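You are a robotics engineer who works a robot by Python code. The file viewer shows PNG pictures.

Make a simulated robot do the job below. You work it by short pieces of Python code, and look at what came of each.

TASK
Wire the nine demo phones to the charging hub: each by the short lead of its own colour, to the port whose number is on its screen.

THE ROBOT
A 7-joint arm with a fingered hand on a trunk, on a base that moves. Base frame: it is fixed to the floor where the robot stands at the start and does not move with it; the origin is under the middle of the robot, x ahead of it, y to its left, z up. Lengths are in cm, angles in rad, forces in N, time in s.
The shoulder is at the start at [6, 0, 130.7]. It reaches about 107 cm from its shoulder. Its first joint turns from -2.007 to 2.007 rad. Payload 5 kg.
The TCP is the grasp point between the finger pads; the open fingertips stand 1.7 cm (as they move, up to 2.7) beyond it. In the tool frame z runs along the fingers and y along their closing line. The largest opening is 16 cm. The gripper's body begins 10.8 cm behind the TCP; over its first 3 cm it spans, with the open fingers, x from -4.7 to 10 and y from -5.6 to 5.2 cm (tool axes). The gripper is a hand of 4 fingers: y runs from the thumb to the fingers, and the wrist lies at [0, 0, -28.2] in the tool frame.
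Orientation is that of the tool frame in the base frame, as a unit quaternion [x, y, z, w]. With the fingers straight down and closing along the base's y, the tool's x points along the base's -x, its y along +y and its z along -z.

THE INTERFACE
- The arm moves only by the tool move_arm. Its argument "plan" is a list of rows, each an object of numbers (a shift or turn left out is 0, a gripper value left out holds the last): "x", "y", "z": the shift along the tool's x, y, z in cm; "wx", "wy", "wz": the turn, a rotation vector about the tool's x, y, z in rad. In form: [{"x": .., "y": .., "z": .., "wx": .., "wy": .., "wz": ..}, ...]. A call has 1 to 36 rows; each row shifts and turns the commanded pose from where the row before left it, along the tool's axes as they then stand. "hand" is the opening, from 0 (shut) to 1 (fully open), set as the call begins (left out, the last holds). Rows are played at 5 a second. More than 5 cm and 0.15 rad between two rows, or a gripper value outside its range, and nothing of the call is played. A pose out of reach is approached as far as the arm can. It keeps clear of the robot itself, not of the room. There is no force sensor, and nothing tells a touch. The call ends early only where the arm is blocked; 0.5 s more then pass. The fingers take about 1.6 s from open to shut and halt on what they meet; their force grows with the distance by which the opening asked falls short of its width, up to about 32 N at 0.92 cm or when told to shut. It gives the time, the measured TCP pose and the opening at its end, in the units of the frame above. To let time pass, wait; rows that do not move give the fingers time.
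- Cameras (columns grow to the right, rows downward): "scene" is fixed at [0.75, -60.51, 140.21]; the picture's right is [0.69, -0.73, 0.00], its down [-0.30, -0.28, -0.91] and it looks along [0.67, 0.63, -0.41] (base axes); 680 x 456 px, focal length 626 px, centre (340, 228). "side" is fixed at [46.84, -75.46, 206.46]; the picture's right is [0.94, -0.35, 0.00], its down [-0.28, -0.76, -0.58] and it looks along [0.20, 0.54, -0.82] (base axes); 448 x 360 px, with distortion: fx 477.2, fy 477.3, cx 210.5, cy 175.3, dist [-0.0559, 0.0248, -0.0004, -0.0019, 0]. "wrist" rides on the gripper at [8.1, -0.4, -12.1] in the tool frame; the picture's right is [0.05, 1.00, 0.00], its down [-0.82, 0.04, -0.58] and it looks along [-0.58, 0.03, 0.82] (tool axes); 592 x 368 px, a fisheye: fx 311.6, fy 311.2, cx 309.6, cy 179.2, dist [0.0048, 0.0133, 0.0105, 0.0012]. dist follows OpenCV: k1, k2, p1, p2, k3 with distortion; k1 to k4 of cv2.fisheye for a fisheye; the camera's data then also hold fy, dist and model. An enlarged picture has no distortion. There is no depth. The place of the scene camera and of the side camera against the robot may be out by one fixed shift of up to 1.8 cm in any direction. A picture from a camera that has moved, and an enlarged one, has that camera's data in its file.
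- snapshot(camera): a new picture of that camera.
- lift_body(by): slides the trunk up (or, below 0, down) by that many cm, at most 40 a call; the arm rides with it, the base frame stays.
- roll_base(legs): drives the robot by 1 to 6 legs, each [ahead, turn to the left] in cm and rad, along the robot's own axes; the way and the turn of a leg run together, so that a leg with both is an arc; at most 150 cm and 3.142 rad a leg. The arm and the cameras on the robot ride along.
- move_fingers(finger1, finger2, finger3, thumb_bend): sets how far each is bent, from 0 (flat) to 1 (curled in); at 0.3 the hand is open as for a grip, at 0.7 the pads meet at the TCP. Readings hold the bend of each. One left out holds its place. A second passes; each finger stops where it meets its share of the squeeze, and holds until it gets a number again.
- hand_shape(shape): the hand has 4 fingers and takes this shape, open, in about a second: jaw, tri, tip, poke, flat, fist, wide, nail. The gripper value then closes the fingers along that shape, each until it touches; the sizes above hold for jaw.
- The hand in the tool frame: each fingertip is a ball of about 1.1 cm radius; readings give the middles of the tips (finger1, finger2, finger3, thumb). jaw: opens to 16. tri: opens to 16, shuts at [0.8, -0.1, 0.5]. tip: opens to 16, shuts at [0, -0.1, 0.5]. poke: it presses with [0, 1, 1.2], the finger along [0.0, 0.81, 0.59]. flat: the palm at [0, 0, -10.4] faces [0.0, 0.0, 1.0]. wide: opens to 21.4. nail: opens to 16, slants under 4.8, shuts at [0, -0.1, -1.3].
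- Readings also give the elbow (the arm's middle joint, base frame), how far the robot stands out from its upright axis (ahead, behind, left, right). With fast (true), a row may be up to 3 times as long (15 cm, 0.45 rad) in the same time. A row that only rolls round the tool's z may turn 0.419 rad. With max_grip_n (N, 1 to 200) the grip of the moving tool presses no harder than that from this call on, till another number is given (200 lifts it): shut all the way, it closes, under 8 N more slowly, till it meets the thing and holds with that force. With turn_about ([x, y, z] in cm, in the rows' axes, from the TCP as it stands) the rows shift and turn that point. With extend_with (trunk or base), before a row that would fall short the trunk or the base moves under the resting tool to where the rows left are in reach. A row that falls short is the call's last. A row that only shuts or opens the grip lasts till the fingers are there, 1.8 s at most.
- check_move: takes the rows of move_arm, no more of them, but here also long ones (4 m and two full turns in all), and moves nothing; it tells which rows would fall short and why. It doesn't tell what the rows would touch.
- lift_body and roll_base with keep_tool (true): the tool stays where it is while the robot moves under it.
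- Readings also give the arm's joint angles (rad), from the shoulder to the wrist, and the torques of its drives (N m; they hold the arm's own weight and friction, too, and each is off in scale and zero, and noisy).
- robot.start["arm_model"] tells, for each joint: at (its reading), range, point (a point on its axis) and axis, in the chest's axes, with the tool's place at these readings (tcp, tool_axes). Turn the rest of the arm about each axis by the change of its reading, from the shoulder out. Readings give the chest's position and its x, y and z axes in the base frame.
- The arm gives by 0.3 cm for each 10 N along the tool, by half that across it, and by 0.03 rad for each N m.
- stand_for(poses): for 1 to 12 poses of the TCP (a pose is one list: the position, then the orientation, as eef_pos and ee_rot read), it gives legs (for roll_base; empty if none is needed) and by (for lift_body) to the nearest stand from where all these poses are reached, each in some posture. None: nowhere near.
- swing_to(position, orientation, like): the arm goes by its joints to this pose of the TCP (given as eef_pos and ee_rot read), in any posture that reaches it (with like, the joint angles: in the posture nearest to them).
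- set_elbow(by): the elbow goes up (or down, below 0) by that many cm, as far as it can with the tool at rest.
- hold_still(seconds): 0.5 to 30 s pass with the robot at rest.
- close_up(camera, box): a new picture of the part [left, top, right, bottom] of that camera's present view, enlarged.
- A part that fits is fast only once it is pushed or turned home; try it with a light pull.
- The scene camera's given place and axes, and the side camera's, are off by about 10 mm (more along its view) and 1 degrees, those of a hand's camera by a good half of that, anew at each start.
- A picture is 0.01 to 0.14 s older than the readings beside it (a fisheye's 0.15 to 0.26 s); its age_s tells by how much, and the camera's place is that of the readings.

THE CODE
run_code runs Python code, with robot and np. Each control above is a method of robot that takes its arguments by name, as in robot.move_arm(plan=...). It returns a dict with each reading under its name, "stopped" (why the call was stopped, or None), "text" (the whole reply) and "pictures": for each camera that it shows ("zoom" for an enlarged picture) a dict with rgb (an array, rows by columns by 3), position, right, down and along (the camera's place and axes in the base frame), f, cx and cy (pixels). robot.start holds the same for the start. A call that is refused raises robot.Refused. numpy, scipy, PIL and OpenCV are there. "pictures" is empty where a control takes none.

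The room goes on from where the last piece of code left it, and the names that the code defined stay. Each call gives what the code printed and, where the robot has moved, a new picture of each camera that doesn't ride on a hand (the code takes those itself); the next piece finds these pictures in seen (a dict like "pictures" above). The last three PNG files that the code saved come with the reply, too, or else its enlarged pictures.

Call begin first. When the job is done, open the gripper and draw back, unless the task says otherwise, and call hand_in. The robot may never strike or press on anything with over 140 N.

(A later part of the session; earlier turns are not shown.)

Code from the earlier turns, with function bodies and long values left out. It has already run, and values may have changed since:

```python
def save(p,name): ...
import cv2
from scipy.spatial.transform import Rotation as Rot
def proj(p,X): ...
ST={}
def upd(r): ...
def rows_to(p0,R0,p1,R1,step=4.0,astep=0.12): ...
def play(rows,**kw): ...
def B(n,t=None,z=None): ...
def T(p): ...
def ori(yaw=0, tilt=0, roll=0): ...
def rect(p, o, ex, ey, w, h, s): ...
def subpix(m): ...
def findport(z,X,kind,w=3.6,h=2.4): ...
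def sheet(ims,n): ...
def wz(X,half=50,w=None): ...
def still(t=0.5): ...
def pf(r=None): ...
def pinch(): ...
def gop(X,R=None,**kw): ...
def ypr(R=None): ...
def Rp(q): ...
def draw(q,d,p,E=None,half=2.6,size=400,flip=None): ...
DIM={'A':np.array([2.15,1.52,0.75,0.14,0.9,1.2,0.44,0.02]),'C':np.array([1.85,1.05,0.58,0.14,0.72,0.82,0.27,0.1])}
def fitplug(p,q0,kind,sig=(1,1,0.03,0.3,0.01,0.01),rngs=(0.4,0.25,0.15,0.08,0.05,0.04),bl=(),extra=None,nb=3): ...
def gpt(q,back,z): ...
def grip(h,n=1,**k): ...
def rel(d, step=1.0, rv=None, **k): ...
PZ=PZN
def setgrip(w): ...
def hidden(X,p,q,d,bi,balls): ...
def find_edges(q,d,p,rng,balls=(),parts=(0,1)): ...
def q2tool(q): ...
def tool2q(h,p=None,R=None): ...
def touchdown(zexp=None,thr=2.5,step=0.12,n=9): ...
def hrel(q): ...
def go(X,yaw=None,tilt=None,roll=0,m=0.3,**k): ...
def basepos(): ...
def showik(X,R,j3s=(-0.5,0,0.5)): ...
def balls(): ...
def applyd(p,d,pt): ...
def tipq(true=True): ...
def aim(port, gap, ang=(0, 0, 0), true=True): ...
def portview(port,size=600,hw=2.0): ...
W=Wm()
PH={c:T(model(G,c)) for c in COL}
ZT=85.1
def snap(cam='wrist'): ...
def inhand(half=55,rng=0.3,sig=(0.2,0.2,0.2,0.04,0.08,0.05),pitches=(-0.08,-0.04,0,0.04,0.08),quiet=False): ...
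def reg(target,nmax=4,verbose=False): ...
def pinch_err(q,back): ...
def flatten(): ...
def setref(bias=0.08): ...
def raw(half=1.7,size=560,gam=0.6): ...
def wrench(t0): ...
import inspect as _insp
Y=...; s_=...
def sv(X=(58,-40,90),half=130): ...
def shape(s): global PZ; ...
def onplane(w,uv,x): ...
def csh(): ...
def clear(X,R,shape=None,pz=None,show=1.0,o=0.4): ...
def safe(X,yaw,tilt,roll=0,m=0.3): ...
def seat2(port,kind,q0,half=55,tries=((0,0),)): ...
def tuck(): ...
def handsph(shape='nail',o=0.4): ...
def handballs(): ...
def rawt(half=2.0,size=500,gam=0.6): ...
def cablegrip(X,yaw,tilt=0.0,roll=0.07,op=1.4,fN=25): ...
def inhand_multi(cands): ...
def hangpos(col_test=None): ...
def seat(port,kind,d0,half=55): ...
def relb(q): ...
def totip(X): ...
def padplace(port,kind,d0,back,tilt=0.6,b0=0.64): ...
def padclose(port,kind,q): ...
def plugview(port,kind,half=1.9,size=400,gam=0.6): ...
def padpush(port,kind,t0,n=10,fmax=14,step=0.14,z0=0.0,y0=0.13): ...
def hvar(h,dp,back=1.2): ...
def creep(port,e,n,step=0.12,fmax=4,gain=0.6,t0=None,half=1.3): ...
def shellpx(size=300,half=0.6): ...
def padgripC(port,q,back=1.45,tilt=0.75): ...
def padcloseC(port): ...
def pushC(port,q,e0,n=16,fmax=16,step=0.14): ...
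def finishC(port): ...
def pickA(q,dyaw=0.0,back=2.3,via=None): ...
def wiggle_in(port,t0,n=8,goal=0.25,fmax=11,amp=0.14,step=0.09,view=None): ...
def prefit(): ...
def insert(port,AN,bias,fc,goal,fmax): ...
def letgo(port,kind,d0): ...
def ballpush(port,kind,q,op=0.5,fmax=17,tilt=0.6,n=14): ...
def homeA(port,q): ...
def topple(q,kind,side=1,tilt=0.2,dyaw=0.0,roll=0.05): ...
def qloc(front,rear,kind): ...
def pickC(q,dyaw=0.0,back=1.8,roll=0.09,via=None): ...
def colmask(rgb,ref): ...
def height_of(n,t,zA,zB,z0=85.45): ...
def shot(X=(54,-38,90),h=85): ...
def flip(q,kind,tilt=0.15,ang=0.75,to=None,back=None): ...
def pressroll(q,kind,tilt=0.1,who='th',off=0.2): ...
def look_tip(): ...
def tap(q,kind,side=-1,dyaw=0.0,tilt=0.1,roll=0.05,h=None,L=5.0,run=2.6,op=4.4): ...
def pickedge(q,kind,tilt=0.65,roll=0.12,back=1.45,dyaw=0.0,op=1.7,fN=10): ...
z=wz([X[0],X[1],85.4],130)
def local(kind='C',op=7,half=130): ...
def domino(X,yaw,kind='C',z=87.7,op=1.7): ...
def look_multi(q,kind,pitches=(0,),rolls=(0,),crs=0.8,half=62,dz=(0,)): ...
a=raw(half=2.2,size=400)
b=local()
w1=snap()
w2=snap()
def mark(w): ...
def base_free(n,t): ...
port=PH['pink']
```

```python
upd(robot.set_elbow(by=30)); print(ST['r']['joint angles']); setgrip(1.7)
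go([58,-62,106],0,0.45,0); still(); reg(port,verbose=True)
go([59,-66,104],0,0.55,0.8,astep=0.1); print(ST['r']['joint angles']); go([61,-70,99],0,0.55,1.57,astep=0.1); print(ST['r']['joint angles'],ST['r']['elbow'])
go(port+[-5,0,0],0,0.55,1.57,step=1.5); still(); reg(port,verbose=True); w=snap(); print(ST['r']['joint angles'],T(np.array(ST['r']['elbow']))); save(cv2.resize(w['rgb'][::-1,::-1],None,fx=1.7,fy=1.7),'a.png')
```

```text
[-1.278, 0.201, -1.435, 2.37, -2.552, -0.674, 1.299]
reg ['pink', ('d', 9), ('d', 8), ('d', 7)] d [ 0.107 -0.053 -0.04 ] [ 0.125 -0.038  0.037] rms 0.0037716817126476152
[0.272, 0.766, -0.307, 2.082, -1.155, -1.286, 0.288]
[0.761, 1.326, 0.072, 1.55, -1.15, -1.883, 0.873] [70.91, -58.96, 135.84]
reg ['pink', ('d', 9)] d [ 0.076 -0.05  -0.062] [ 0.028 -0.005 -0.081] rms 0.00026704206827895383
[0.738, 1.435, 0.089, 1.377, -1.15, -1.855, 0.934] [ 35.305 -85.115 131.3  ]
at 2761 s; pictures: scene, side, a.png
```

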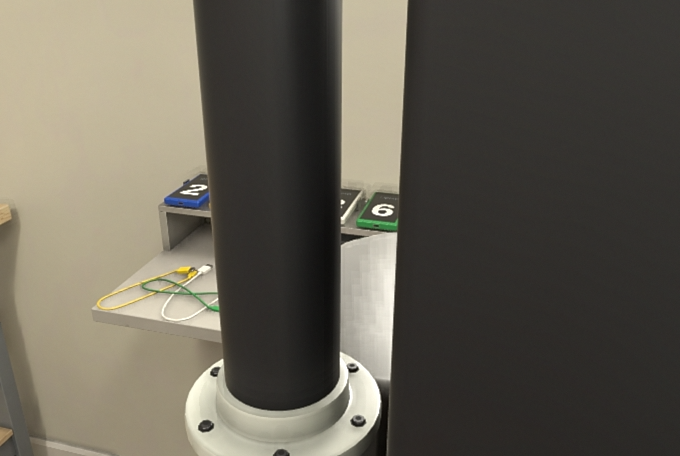

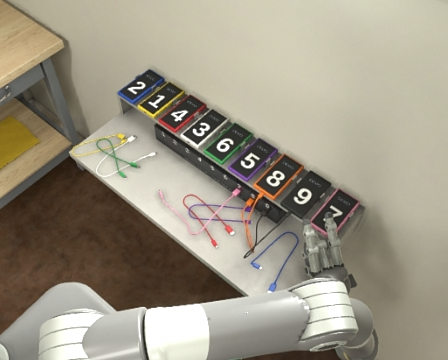

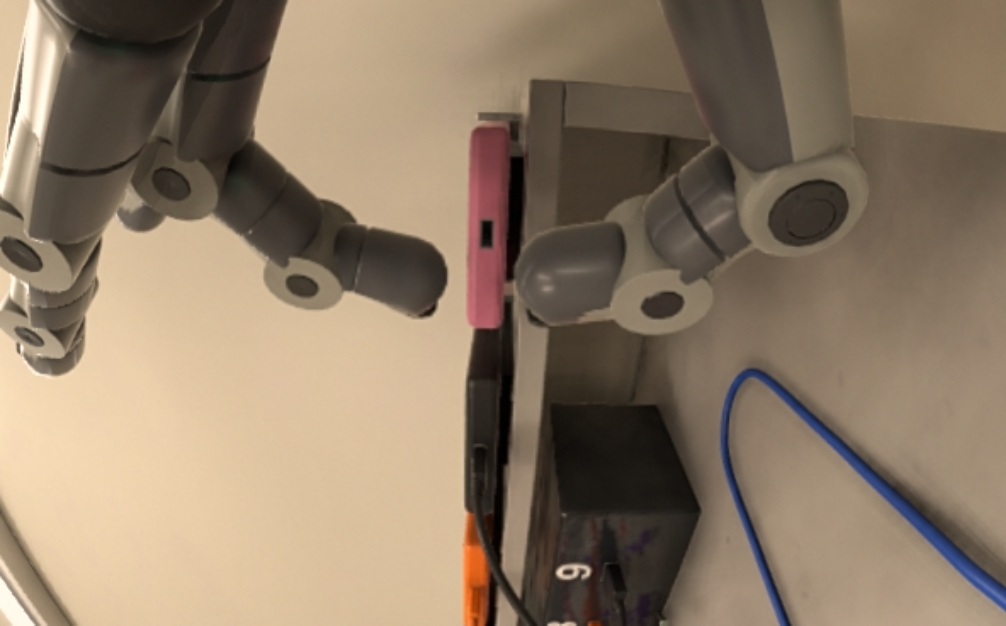

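```python
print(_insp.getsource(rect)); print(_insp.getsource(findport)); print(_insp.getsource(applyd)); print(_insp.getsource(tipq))
go(port+[-2.6,0,0],0,0.55,1.57,step=1.0,m=0.1); still(); reg(port,verbose=True)
def facerect(z,port,w=9.0,h=2.6,s=70):
    u=(np.arange(int(w*s))+0.5)/s-w/2; v_=(np.arange(int(h*s))+0.5)/s-h/2; U,V=np.meshgrid(u,v_)
    P=np.stack([np.full(U.shape,port[0]),port[1]-U,port[2]-V],-1).reshape(-1,3); uv=proj(z,P@W.T)-0.5
    return cv2.remap(z['rgb'],uv[:,0].reshape(U.shape).astype(np.float32),uv[:,1].reshape(U.shape).astype(np.float32),cv2.INTER_CUBIC)
w=snap(); z=wz(port+[0,-1.6,0],70,w); zt=applyd(z,ST['d'],ST['p']); REF=facerect(zt,port); Y,s_,im=findport(zt,port,'C',w=2.6,h=1.8); print(Y-port,s_)
save(cv2.resize(REF,None,fx=2,fy=2),'a.png')
```

```text
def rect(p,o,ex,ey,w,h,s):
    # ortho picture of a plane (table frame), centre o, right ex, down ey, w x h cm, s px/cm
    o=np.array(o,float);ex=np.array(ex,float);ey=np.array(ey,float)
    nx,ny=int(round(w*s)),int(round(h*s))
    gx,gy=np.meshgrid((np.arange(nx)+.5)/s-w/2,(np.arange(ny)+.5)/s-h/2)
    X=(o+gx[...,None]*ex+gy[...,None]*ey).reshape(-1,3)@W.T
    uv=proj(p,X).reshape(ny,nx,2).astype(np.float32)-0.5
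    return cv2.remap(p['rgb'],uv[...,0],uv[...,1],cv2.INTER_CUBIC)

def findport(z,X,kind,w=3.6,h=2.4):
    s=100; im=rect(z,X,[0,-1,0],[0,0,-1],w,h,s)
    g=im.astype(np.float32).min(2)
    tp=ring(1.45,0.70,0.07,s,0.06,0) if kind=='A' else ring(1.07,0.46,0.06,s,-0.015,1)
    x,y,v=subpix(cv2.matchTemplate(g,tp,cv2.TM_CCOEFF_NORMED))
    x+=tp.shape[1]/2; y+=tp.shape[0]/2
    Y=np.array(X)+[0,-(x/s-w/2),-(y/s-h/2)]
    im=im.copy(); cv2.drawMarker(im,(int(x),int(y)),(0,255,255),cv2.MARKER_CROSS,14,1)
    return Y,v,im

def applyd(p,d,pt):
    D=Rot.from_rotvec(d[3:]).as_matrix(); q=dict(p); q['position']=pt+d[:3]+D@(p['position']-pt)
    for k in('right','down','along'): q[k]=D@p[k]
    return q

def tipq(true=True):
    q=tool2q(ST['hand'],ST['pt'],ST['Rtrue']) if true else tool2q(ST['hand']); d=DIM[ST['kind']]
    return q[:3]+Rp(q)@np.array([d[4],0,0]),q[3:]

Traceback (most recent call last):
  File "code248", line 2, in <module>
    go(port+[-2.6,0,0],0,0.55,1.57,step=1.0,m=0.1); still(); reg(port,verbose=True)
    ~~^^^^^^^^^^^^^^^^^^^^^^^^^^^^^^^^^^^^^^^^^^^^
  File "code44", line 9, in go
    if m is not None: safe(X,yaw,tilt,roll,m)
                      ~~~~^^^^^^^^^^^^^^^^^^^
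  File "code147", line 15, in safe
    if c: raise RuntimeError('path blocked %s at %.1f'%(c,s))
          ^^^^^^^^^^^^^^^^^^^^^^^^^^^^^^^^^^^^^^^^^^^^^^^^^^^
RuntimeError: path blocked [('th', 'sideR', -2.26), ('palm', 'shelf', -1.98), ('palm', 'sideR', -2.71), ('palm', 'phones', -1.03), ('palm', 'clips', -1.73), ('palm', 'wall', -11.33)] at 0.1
at 2761 s; pictures: none, as the robot has not moved
```

```python
def gor(X,R,step=1.5,m=0.2):
    X0=pinch(); R0=ST['R']; rv=Rot.from_matrix(R0.T@R).as_rotvec()
    for s in np.linspace(0.1,1,10):
        c=clear(X0+(np.array(X)-X0)*s,R0@Rot.from_rotvec(rv*s).as_matrix(),show=m)
        if c: raise RuntimeError('blocked %s at %.1f'%(c,s))
    return play(rows_to(ST['p'],R0,B(X)-R@PZ,R,step,0.08))
gor(port+[-2.6,0,0],ori(0,0.55,1.57),1.0); still(); reg(port,verbose=True)
def facerect(z,port,s=70): return rect(z,port,[0,-1,0],[0,0,-1],9.0,2.6,s)
w=snap(); z=wz(port+[0,-1.6,0],70,w); zt=applyd(z,ST['d'],ST['p']); REF=facerect(zt,port); Y,s_,im=findport(zt,port,'C',w=2.6,h=1.8); print(Y-port,s_)
save(cv2.resize(REF,None,fx=2,fy=2),'a.png')
```

```text
reg [] d [0. 0. 0.] [0. 0. 0.] rms 9
[0.    0.083 0.348] 0.6051521301269531
at 2762 s; pictures: scene, side, a.png
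```

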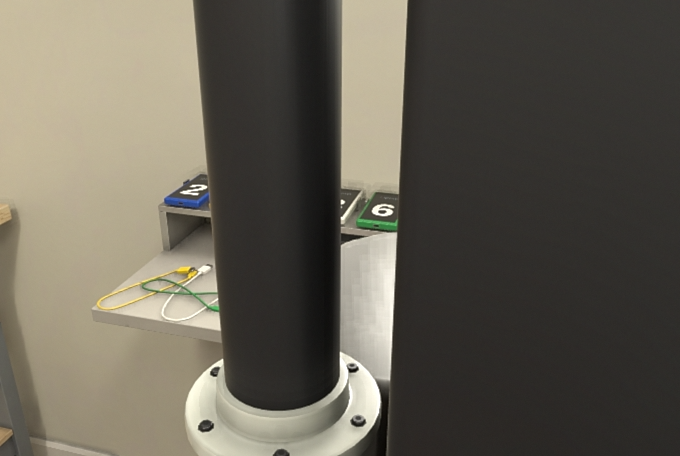

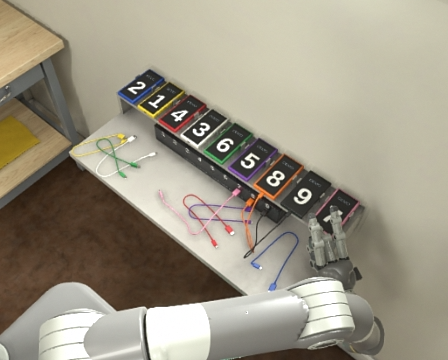

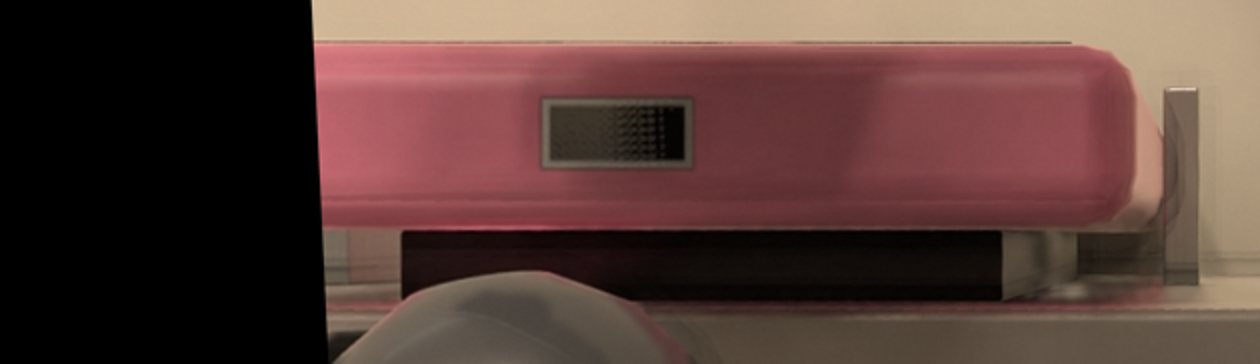

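```python
def portoff(port):
    w=snap(); z=wz(port,40,w); Y,s_,im=findport(z,port,'C',w=2.6,h=1.8); print('port off',(Y-port).round(3),round(s_,2),'pinch',(pinch()-port).round(2),'age',w['age_s']); return im
ims=[]
for i in range(2): still(1.0); ims.append(portoff(port))
rel([-2,0,0]); still(1.5); ims.append(portoff(port)); rel([2,0,0]); still(1.5); ims.append(portoff(port)); save(np.hstack(ims),'a.png'); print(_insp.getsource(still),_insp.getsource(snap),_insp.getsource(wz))
```

```text
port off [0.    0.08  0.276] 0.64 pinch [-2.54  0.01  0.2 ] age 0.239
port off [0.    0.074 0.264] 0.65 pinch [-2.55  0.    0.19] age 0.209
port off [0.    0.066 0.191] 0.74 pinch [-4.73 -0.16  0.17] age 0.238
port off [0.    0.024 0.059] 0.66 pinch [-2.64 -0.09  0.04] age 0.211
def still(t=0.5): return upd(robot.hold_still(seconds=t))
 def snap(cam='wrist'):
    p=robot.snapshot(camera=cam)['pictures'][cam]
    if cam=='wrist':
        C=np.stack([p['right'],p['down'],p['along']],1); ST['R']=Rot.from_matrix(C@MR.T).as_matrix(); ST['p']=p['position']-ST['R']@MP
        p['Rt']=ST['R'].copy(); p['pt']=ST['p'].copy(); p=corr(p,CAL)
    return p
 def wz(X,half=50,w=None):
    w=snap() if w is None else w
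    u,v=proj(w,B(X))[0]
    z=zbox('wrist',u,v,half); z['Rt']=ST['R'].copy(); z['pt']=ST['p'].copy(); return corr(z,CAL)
at 2768 s; pictures: scene, side, a.png
```

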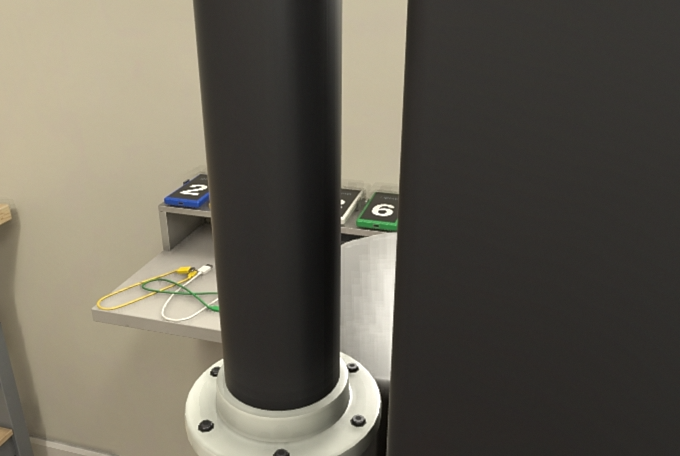

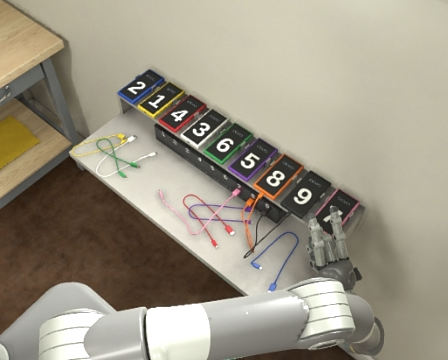

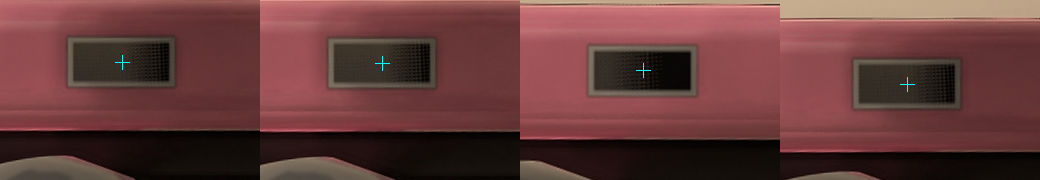

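```python
def hp(im): g=im.astype(np.float32)[...,1]; g=np.log(g+20); return cv2.GaussianBlur(g,(0,0),1.2)-cv2.GaussianBlur(g,(0,0),6)
w=snap(); z=wz(port+[0,-1.6,0],70,w); Y,s_,im=findport(z,port,'C',w=2.6,h=1.8); print(Y-port)
FC=np.array([0,-3.05,0.1]); TPL=hp(rect(z,Y+FC,[0,-1,0],[0,0,-1],2.2,2.4,100))[40:-40,40:-40]
reg_std=reg
def reg_face(target,nmax=4,verbose=False):
    w=snap(); z=wz(target+[0,-2.0,0],70,w); g=hp(rect(z,target+FC,[0,-1,0],[0,0,-1],2.6,2.9,100)); x,y,v=subpix(cv2.matchTemplate(g,TPL,cv2.TM_CCOEFF_NORMED))
    x+=TPL.shape[1]/2; y+=TPL.shape[0]/2; off=np.array([0,-(x/100-1.3),-(y/100-1.45)]); d=np.r_[B(-off+[0.08,0,0]),0,0,0]
    ST['d']=d; ST['pt']=ST['p']+d[:3]; ST['Rtrue']=ST['R'].copy(); ST['rms']=v; ST['nobs']=1
    if verbose: print('face off',off.round(3),round(v,2))
    return d
for dd in ([0.6,0,0],[-1.2,0.2,0.1],[-2,-0.2,0]):
    rel(dd); still(); reg_face(port,verbose=True); portoff(port)
gor([61,-70,99],ori(0,0.55,1.57),2); gor([59,-66,104],ori(0,0.55,0.8),3); gor([56,-58,106],ori(0,0.3,0),3); ST['yaw']=0
go([53,-30,102],0.6,0.2,0.05); go([54,-25,91],1.1,0.15,0.08); still(); q=qloc((145,162),(207,198),'C') if False else np.array([54.9,-23.7,ZT+0.6,1.05,0,1.57])
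q,o=look_multi(q,'C',(0,0.25),(1.57,1.85)); save(o['im'],'a.png'); print(ST['r']['joint angles'])
```

```text
[0.    0.024 0.064]
face off [ 0.    -0.084  0.155] 0.94
port off [ 0.    -0.059  0.156] 0.68 pinch [-2.13 -0.14  0.12] age 0.224
face off [0.    0.056 0.1  ] 0.91
port off [0.    0.084 0.096] 0.62 pinch [-3.31  0.16  0.09] age 0.211
face off [ 0.    -0.031  0.08 ] 0.91
port off [ 0.    -0.034  0.07 ] 0.83 pinch [-5.11 -0.1   0.14] age 0.231
plug [ 54.83 -24.03  85.45   1.08  -0.     1.72] fit 58/63
[-0.81, 0.99, -0.361, 1.665, -2.091, -0.682, 0.545]
at 2782 s; pictures: scene, side, a.png
```

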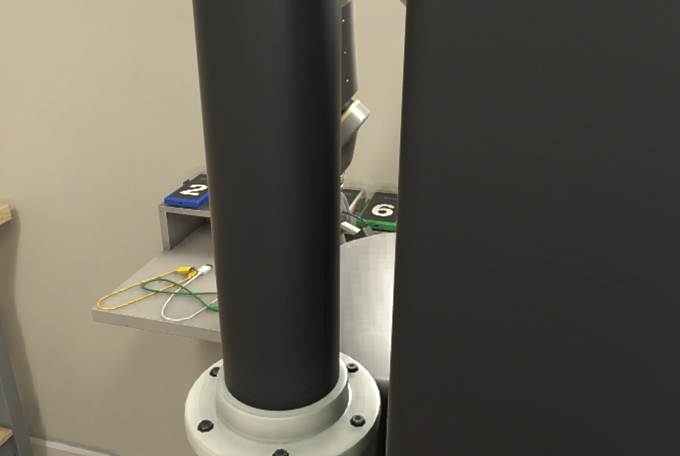

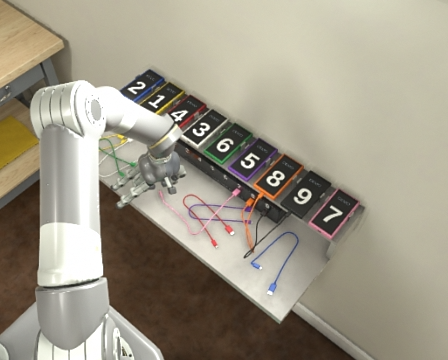

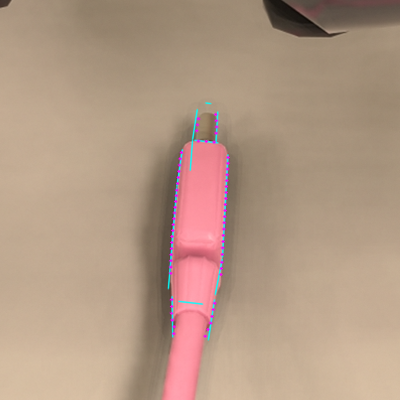

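```python
q[4]=0.22; q[2]=ZT+0.55; q[5]=1.6; back=1.2; y=q[3]; ST['yaw']=y; R=ori(y,0.25,0.09); X=gpt(q,back,ZT+2.0)
go(X+[0,0,1.5],y,0.25,0.09); gop(X,R,step=1); still(); q,o=look_multi(q,'C',(0.1,0.25),(1.6,),crs=0.5); rel(pinch_err(q,back)); still(); touchdown()
q,o=look_multi(q,'C',(0.1,0.25),(1.6,),crs=0.4); a=o['im']; print(pinch_err(q,back)); ST['kind']='C'; ST['hand']=q2tool(q)
grip(0.0,max_grip_n=12); still(0.8); rel([0,0,0.8]); rel([0,0,0.8]); still(); pf(); play([{}]*2,max_grip_n=32); still(); flatten(); b=raw(half=2.0,size=500)
q2,o=inhand(rng=0.4,sig=(0.3,0.3,0.3,0.1,0.1,0.1)); save(np.hstack([cv2.resize(a,(500,500)),b,cv2.resize(o['im'],(500,500))]),'a.png'); print(ST['hand'])
```

```text
plug [ 54.72 -24.12  85.57   1.07  -0.15   1.64] fit 51/52
touch [ 54.145 -25.197  86.367] [ 1.36  -0.644  4.073]
plug [ 54.79 -24.26  85.58   1.07  -0.16   1.64] fit 50/50
[-0.007 -0.015  0.   ]
nail 0.23 [0.24, 0.74, 0.24, 0.87] [[3.03, 9.85, 0.19], [0.06, 0.98, -1.26], [-3.0, 9.8, 0.3], [0.0, -1.44, -1.47]]
fingers 12.71 [0.01, 0.75, 0.0, 0.87] [[3.01, 12.49, -1.5], [-0.01, 0.91, -1.17], [-2.98, 12.62, -1.57], [0.02, -1.41, -1.51]]
in hand: tilt 0.437 yaw -0.043 roll 1.526 pos [-0.986 -0.362 -0.188] fit 13 12 0.0031 balls [-1.35  0.46 -1.22] [-1.42  0.79  1.1 ]
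(array([-0.986, -0.362, -0.188]), array([[-0.905, -0.423,  0.044],
       [-0.043, -0.012, -0.999],
       [ 0.423, -0.906, -0.007]]))
at 2799 s; pictures: scene, side, a.png
```

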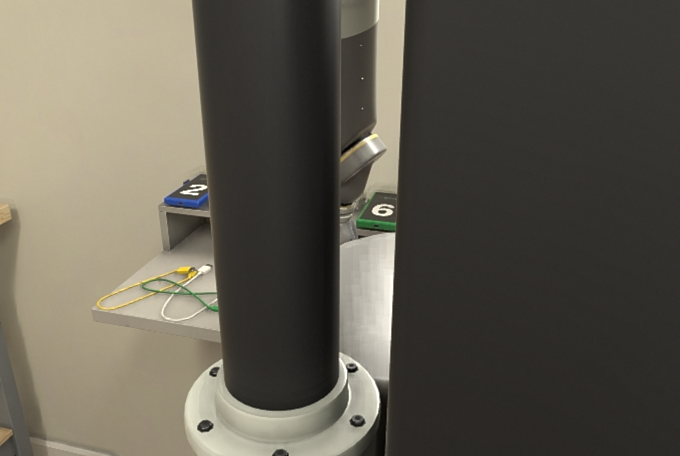

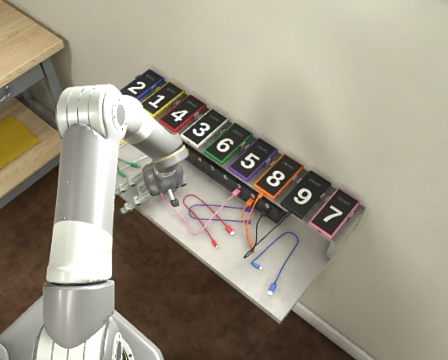

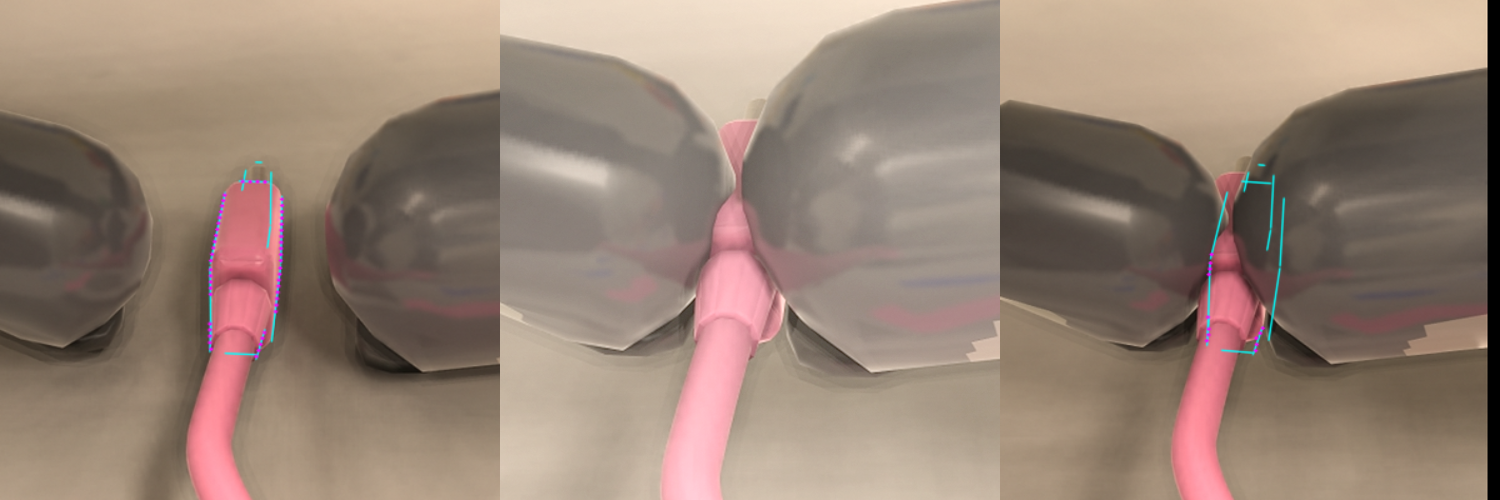

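```python
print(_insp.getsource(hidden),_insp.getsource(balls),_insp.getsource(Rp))
def hadj(h,rv,back=1.9,dp=(0,0,0)):
    p,R=h; c=p-R[:,0]*back; R1=Rot.from_rotvec(rv).as_matrix()@R; return (c+R1[:,0]*back+np.array(dp),R1)
h1=hadj(ST['hand'],[0,-0.04,-0.04]); z=ST['o']['z']; bl=[(b[0],b[1]-0.12) for b in balls()]
q2,o=fitplug(z,tool2q(h1),'C',sig=(0.2,0.2,0.2,0.05,0.08,0.06),bl=bl,rngs=(0.08,0.06,0.04,0.03),nb=0); print(hrel(q2),o['n'],o['good']); save(cv2.resize(o['im'],(700,700)),'a.png')
```

```text
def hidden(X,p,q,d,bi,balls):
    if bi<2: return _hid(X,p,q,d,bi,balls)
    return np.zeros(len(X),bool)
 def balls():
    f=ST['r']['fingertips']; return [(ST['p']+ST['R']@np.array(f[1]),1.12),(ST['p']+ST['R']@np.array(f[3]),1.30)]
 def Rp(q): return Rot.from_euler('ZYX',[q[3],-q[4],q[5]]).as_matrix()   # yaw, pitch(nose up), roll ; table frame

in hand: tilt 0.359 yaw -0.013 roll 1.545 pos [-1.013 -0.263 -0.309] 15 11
at 2799 s; pictures: a.png
```

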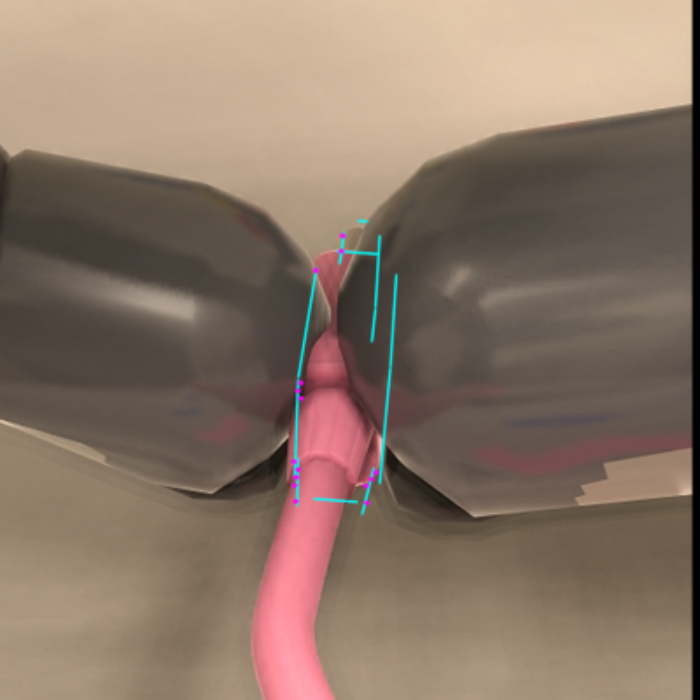

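```python
h=hadj(q2tool(q2),[0,0.05,0.02],back=-0.72); ST['hand']=h; print(hrel(tool2q(h)))
AN=(0,0,np.pi); p,R=aim(port,2.5,ang=AN); print(Rot.from_matrix(ori(0,0.41,1.57).T@R).as_rotvec(), T(p+R@PZ)-port)
play([{}],max_grip_n=20)
go([55.5,-28,94],0.9,0.4,0.05,step=1.5); go([59,-42,100],0.2,0.4,0,step=2,astep=0.08); go([60,-55,101],0,0.4,0,step=2); still(); a=raw(half=2.0,size=400)
gor([61,-62,103],ori(0,0.41,0.8),1.2); gor([62.5,-68,99.5],ori(0,0.41,1.45),1.0); gor(T(p+R@PZ),R,0.8); still(); b=raw(half=2.0,size=400); reg_face(port,verbose=True); print(tipq()[0]-port)
save(np.hstack([a,b,cv2.resize(sv((60,-58,92),60),(400,400))]),'a.png')
```

```text
in hand: tilt 0.409 yaw -0.032 roll 1.527 pos [-1.027 -0.25  -0.342]
[ 0.014  0.001 -0.041] [-4.54  -0.448  0.121]
face off [0.    0.036 0.091] 0.76
[-2.327 -0.007 -0.175]
at 2813 s; pictures: scene, side, a.png
```

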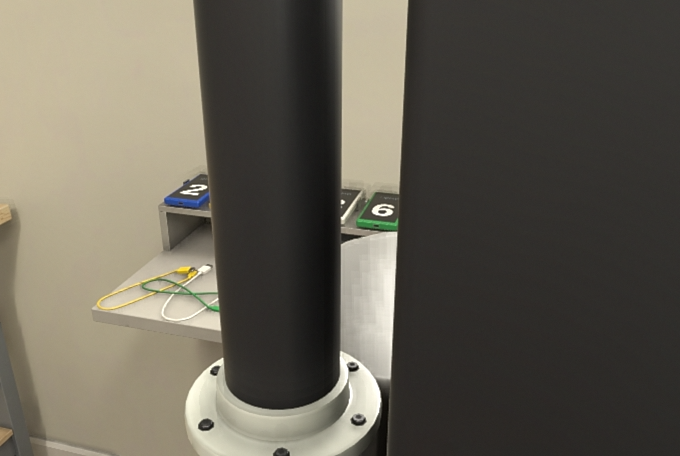

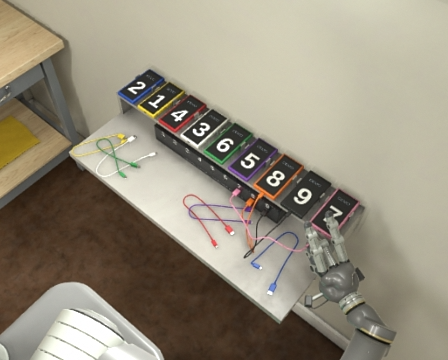

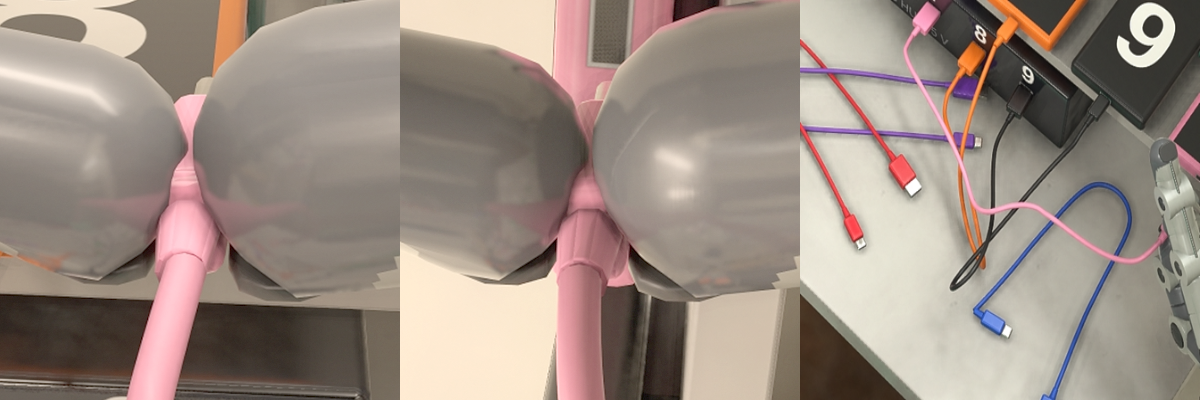

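```python
play([{}]*2,max_grip_n=32); still(); pf(); a=raw(half=1.7,size=750,gam=0.9); w=snap(); q=tool2q(ST['hand']); z=wz(q[:3]-0.7*Rp(q)[:,0],55,w)
b=draw(q,DIM['C'],z,find_edges(q,DIM['C'],z,0.03,balls()),half=1.7,size=750); save(np.hstack([a,b]),'a.png')
```

```text
fingers 12.86 [0.0, 0.75, 0.0, 0.87] [[2.99, 12.71, -1.64], [-0.01, 0.91, -1.17], [-3.05, 12.49, -1.49], [0.02, -1.41, -1.51]]
at 2814 s; pictures: scene, side, a.png
```

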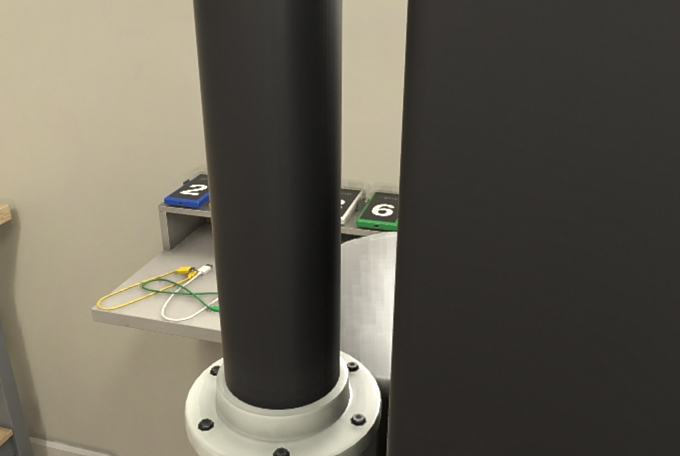

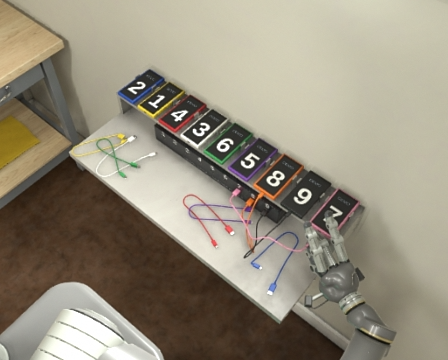

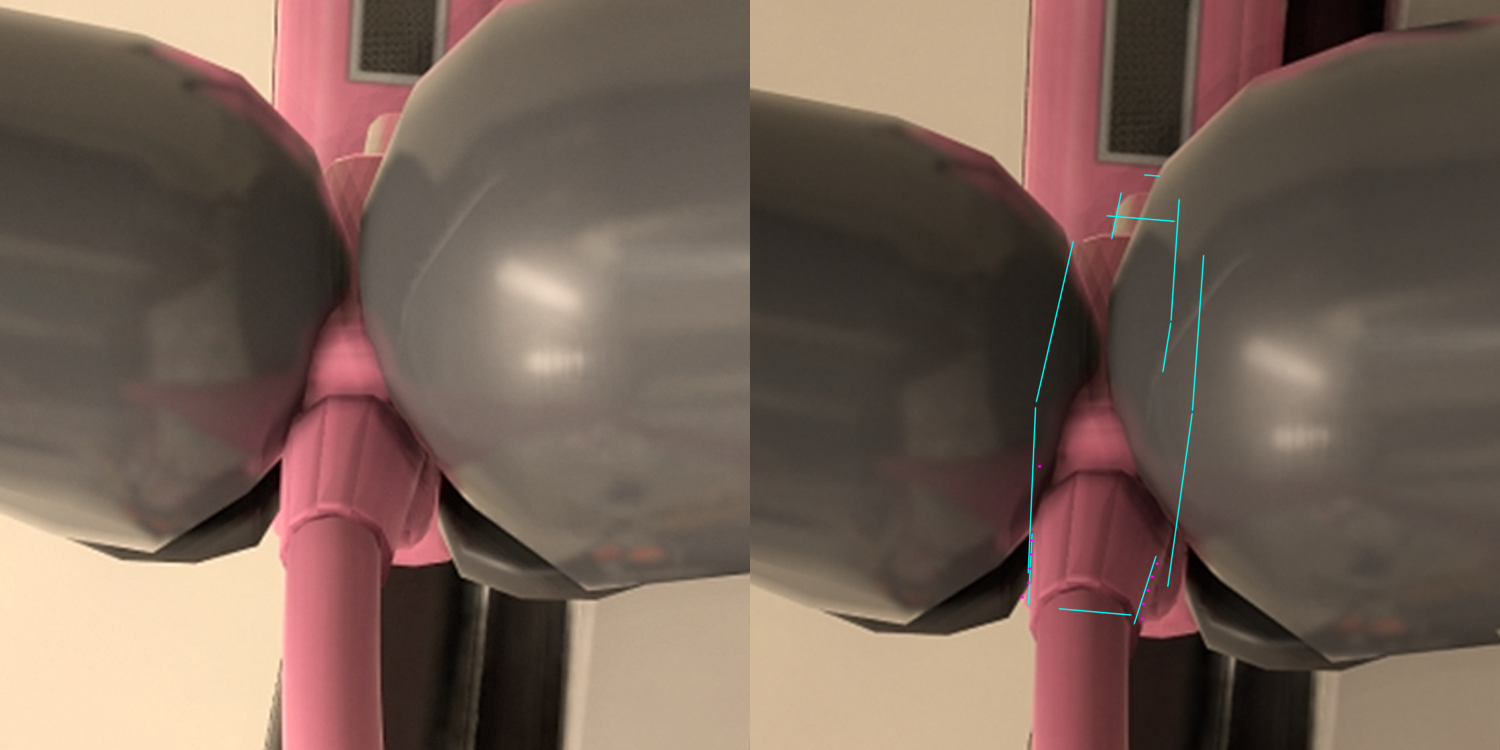

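```python
p,R=ST['hand']; ST['hand']=(p+0.09*np.array([0.82,-0.04,0.58]),R); reg=reg_face; setref(0.0)
def pv(port,hw=1.5,size=700):
    w=snap(); q=tool2q(ST['hand']); ST['o']=dict(z=wz(q[:3]-0.4*Rp(q)[:,0],55,w),good=0,n=0); reg(port); return portview(port,size=size,hw=hw)
for g in (1.0,0.35):
    for i in range(2):
        reg(port); e=tipq()[0]-port; print(e.round(2),ST['rms']); rel([-g-e[0],-e[1],-e[2]],0.5); still()
a=pv(port); print(tipq()[0]-port,tipq()[1]); b=raw(half=1.5,size=700,gam=0.8); save(np.hstack([a,b]),'a.png')
```

```text
[-2.38  0.07 -0.17] 0.7622928619384766
[-1.07 -0.04  0.01] 0.8095477819442749
[-0.81 -0.02  0.01] 0.7878432869911194
[-0.35  0.05  0.  ] 0.8113353848457336
[-0.354  0.041  0.003] [-0.001 -0.    -3.136]
at 2818 s; pictures: scene, side, a.png
```

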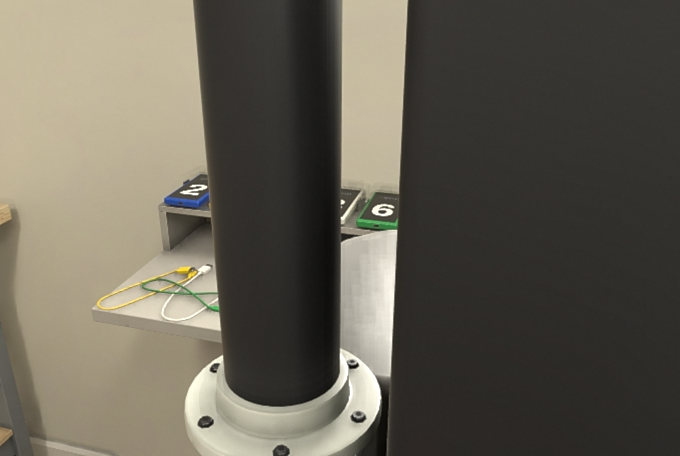

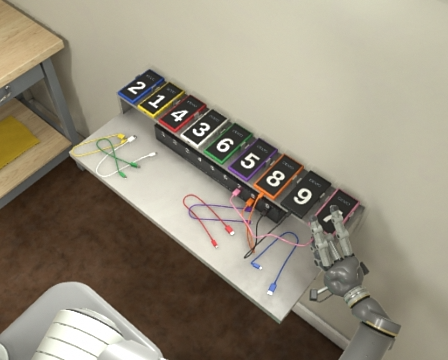

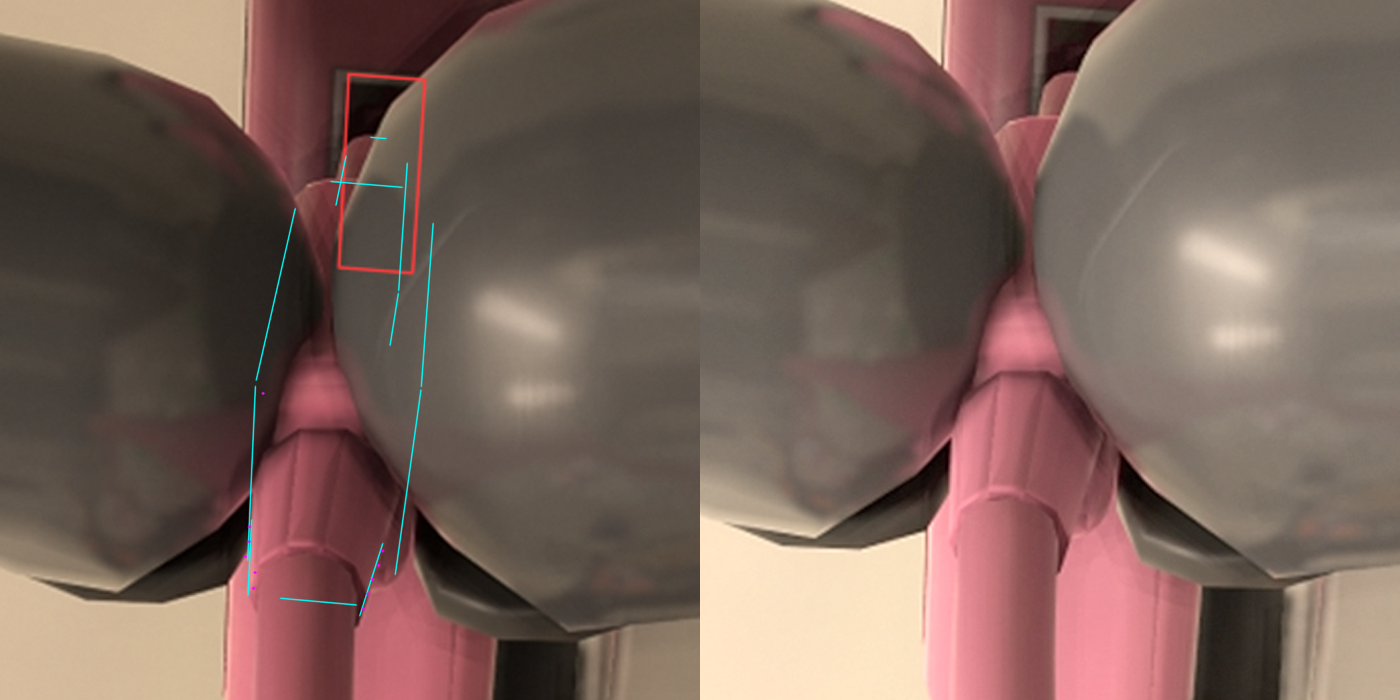

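```python
e=tipq()[0]-port; e,ims=creep(port,e,6,step=0.12,fmax=5,half=1.5); save(sheet([cv2.resize(i,(420,420)) for i in ims],3),'a.png')
```

```text
F [-0.5  0.3 -0.2] Mz -0.18 tip [-0.28 -0.06 -0.01] reg 1 0.799
F [-0.7 -0.8 -1. ] Mz 0.22 tip [-0.22 -0.05 -0.01] reg 1 0.783
F [-1.4 -1.2 -1.1] Mz 0.36 tip [-0.22 -0.01 -0.04] reg 1 0.762
F [-4.2 -0.9 -0.2] Mz -0.04 tip [-0.08  0.   -0.03] reg 1 0.783
F [-4.3 -1.6 -1.1] Mz 0.58 tip [-0.05 -0.01 -0.03] reg 1 0.787
F [-7.3 -2.  -2. ] Mz 0.23 tip [ 0.02 -0.02 -0.01] reg 1 0.809
at 2824 s; pictures: scene, side, a.png
```

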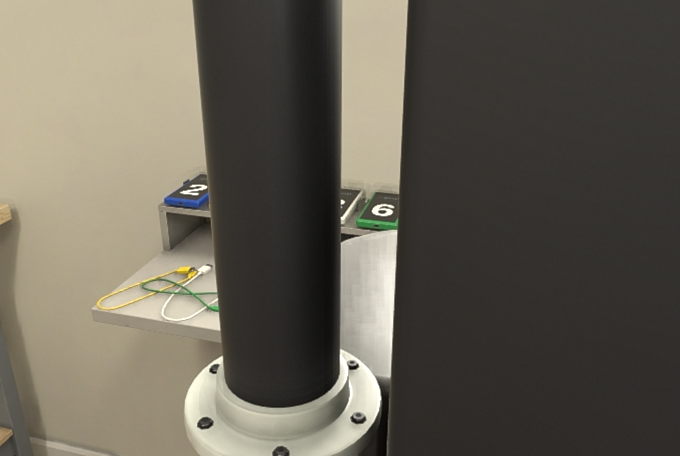

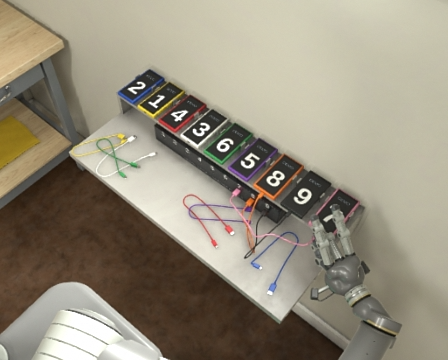

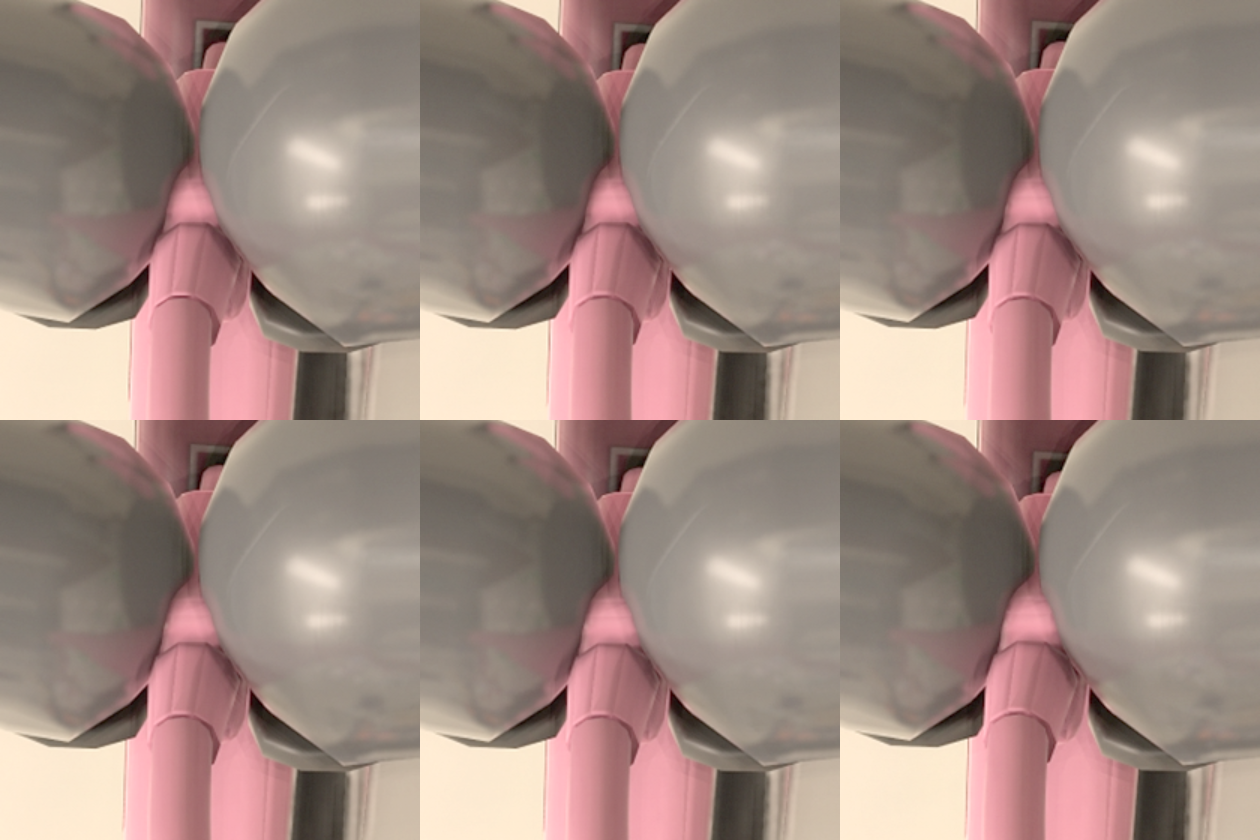

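```python
def pushon(port,n,fmax,step=0.1,half=1.5,size=350):
    ims=[]; f=wrench(ST['t0'])
    for i in range(n):
        rel([step,np.clip(f[1]/80,-.03,.03),np.clip(f[2]/80,-.03,.03)]); still(); f=wrench(ST['t0']); reg(port); print(f[:3].round(1),(tipq()[0]-port).round(2)); ims.append(raw(half=half,size=size))
        if f[0]<-fmax: break
    return ims
ims=pushon(port,4,11); save(sheet(ims,4),'a.png')
```

```text
[-10.5  -2.2  -0.8] [ 0.05 -0.07 -0.04]
[-9.7 -2.3 -2.1] [ 0.25 -0.07 -0.02]
[-11.1  -1.8  -2.3] [ 0.27 -0.12 -0.02]
at 2827 s; pictures: scene, side, a.png
```

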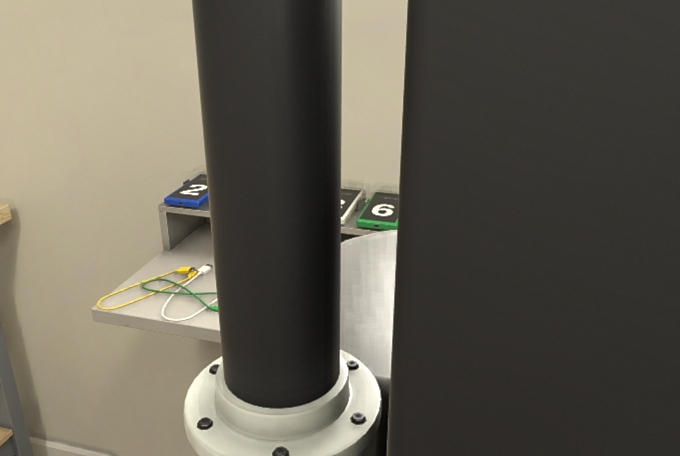

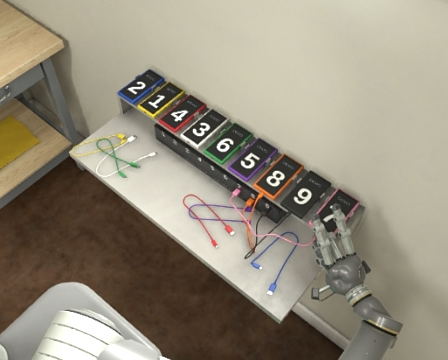

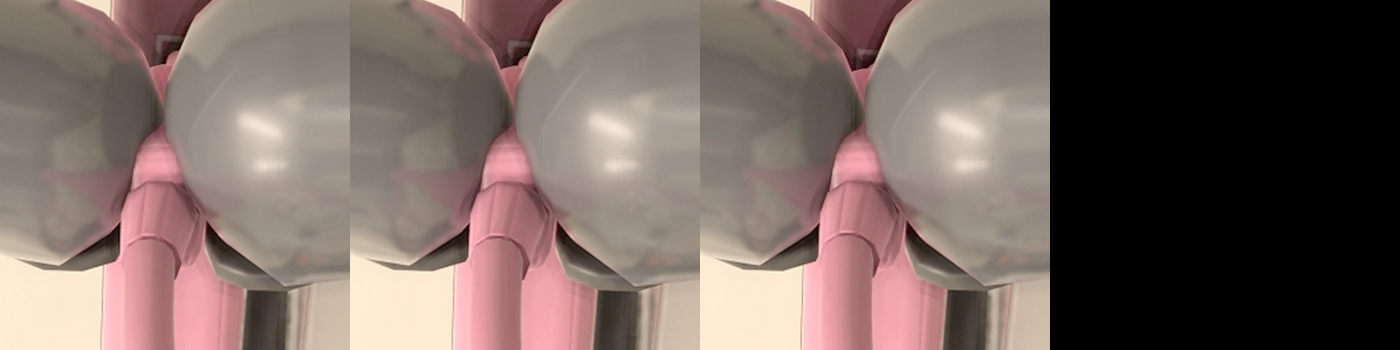

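```python
ims=[]
for i in range(7):
    e=tipq()[0]-port; rel([0.11,np.clip(-0.5*(e[1]+0.02),-.05,.05),np.clip(-0.5*e[2],-.03,.03)]); still(); f=wrench(ST['t0']); reg(port); e=tipq()[0]-port; print(f[:3].round(1),e.round(2)); ims.append(raw(half=1.5,size=350))
    if f[0]<-16 or (e[0]>0.75 and f[0]<-13): break
save(sheet(ims,4),'a.png')
```

```text
[-12.7  -3.2  -0.9] [ 0.35 -0.09 -0.05]
[-13.7  -3.   -1.6] [ 0.36 -0.12 -0.04]
[-14.   -3.9  -2.2] [ 0.4  -0.11 -0.03]
[-12.1  -3.6  -2.2] [ 0.61 -0.07 -0.03]
[-14.9  -3.6  -1.4] [ 0.65 -0.07 -0.04]
[-15.5  -3.2  -2.3] [ 0.8  -0.02 -0.02]
at 2833 s; pictures: scene, side, a.png
```

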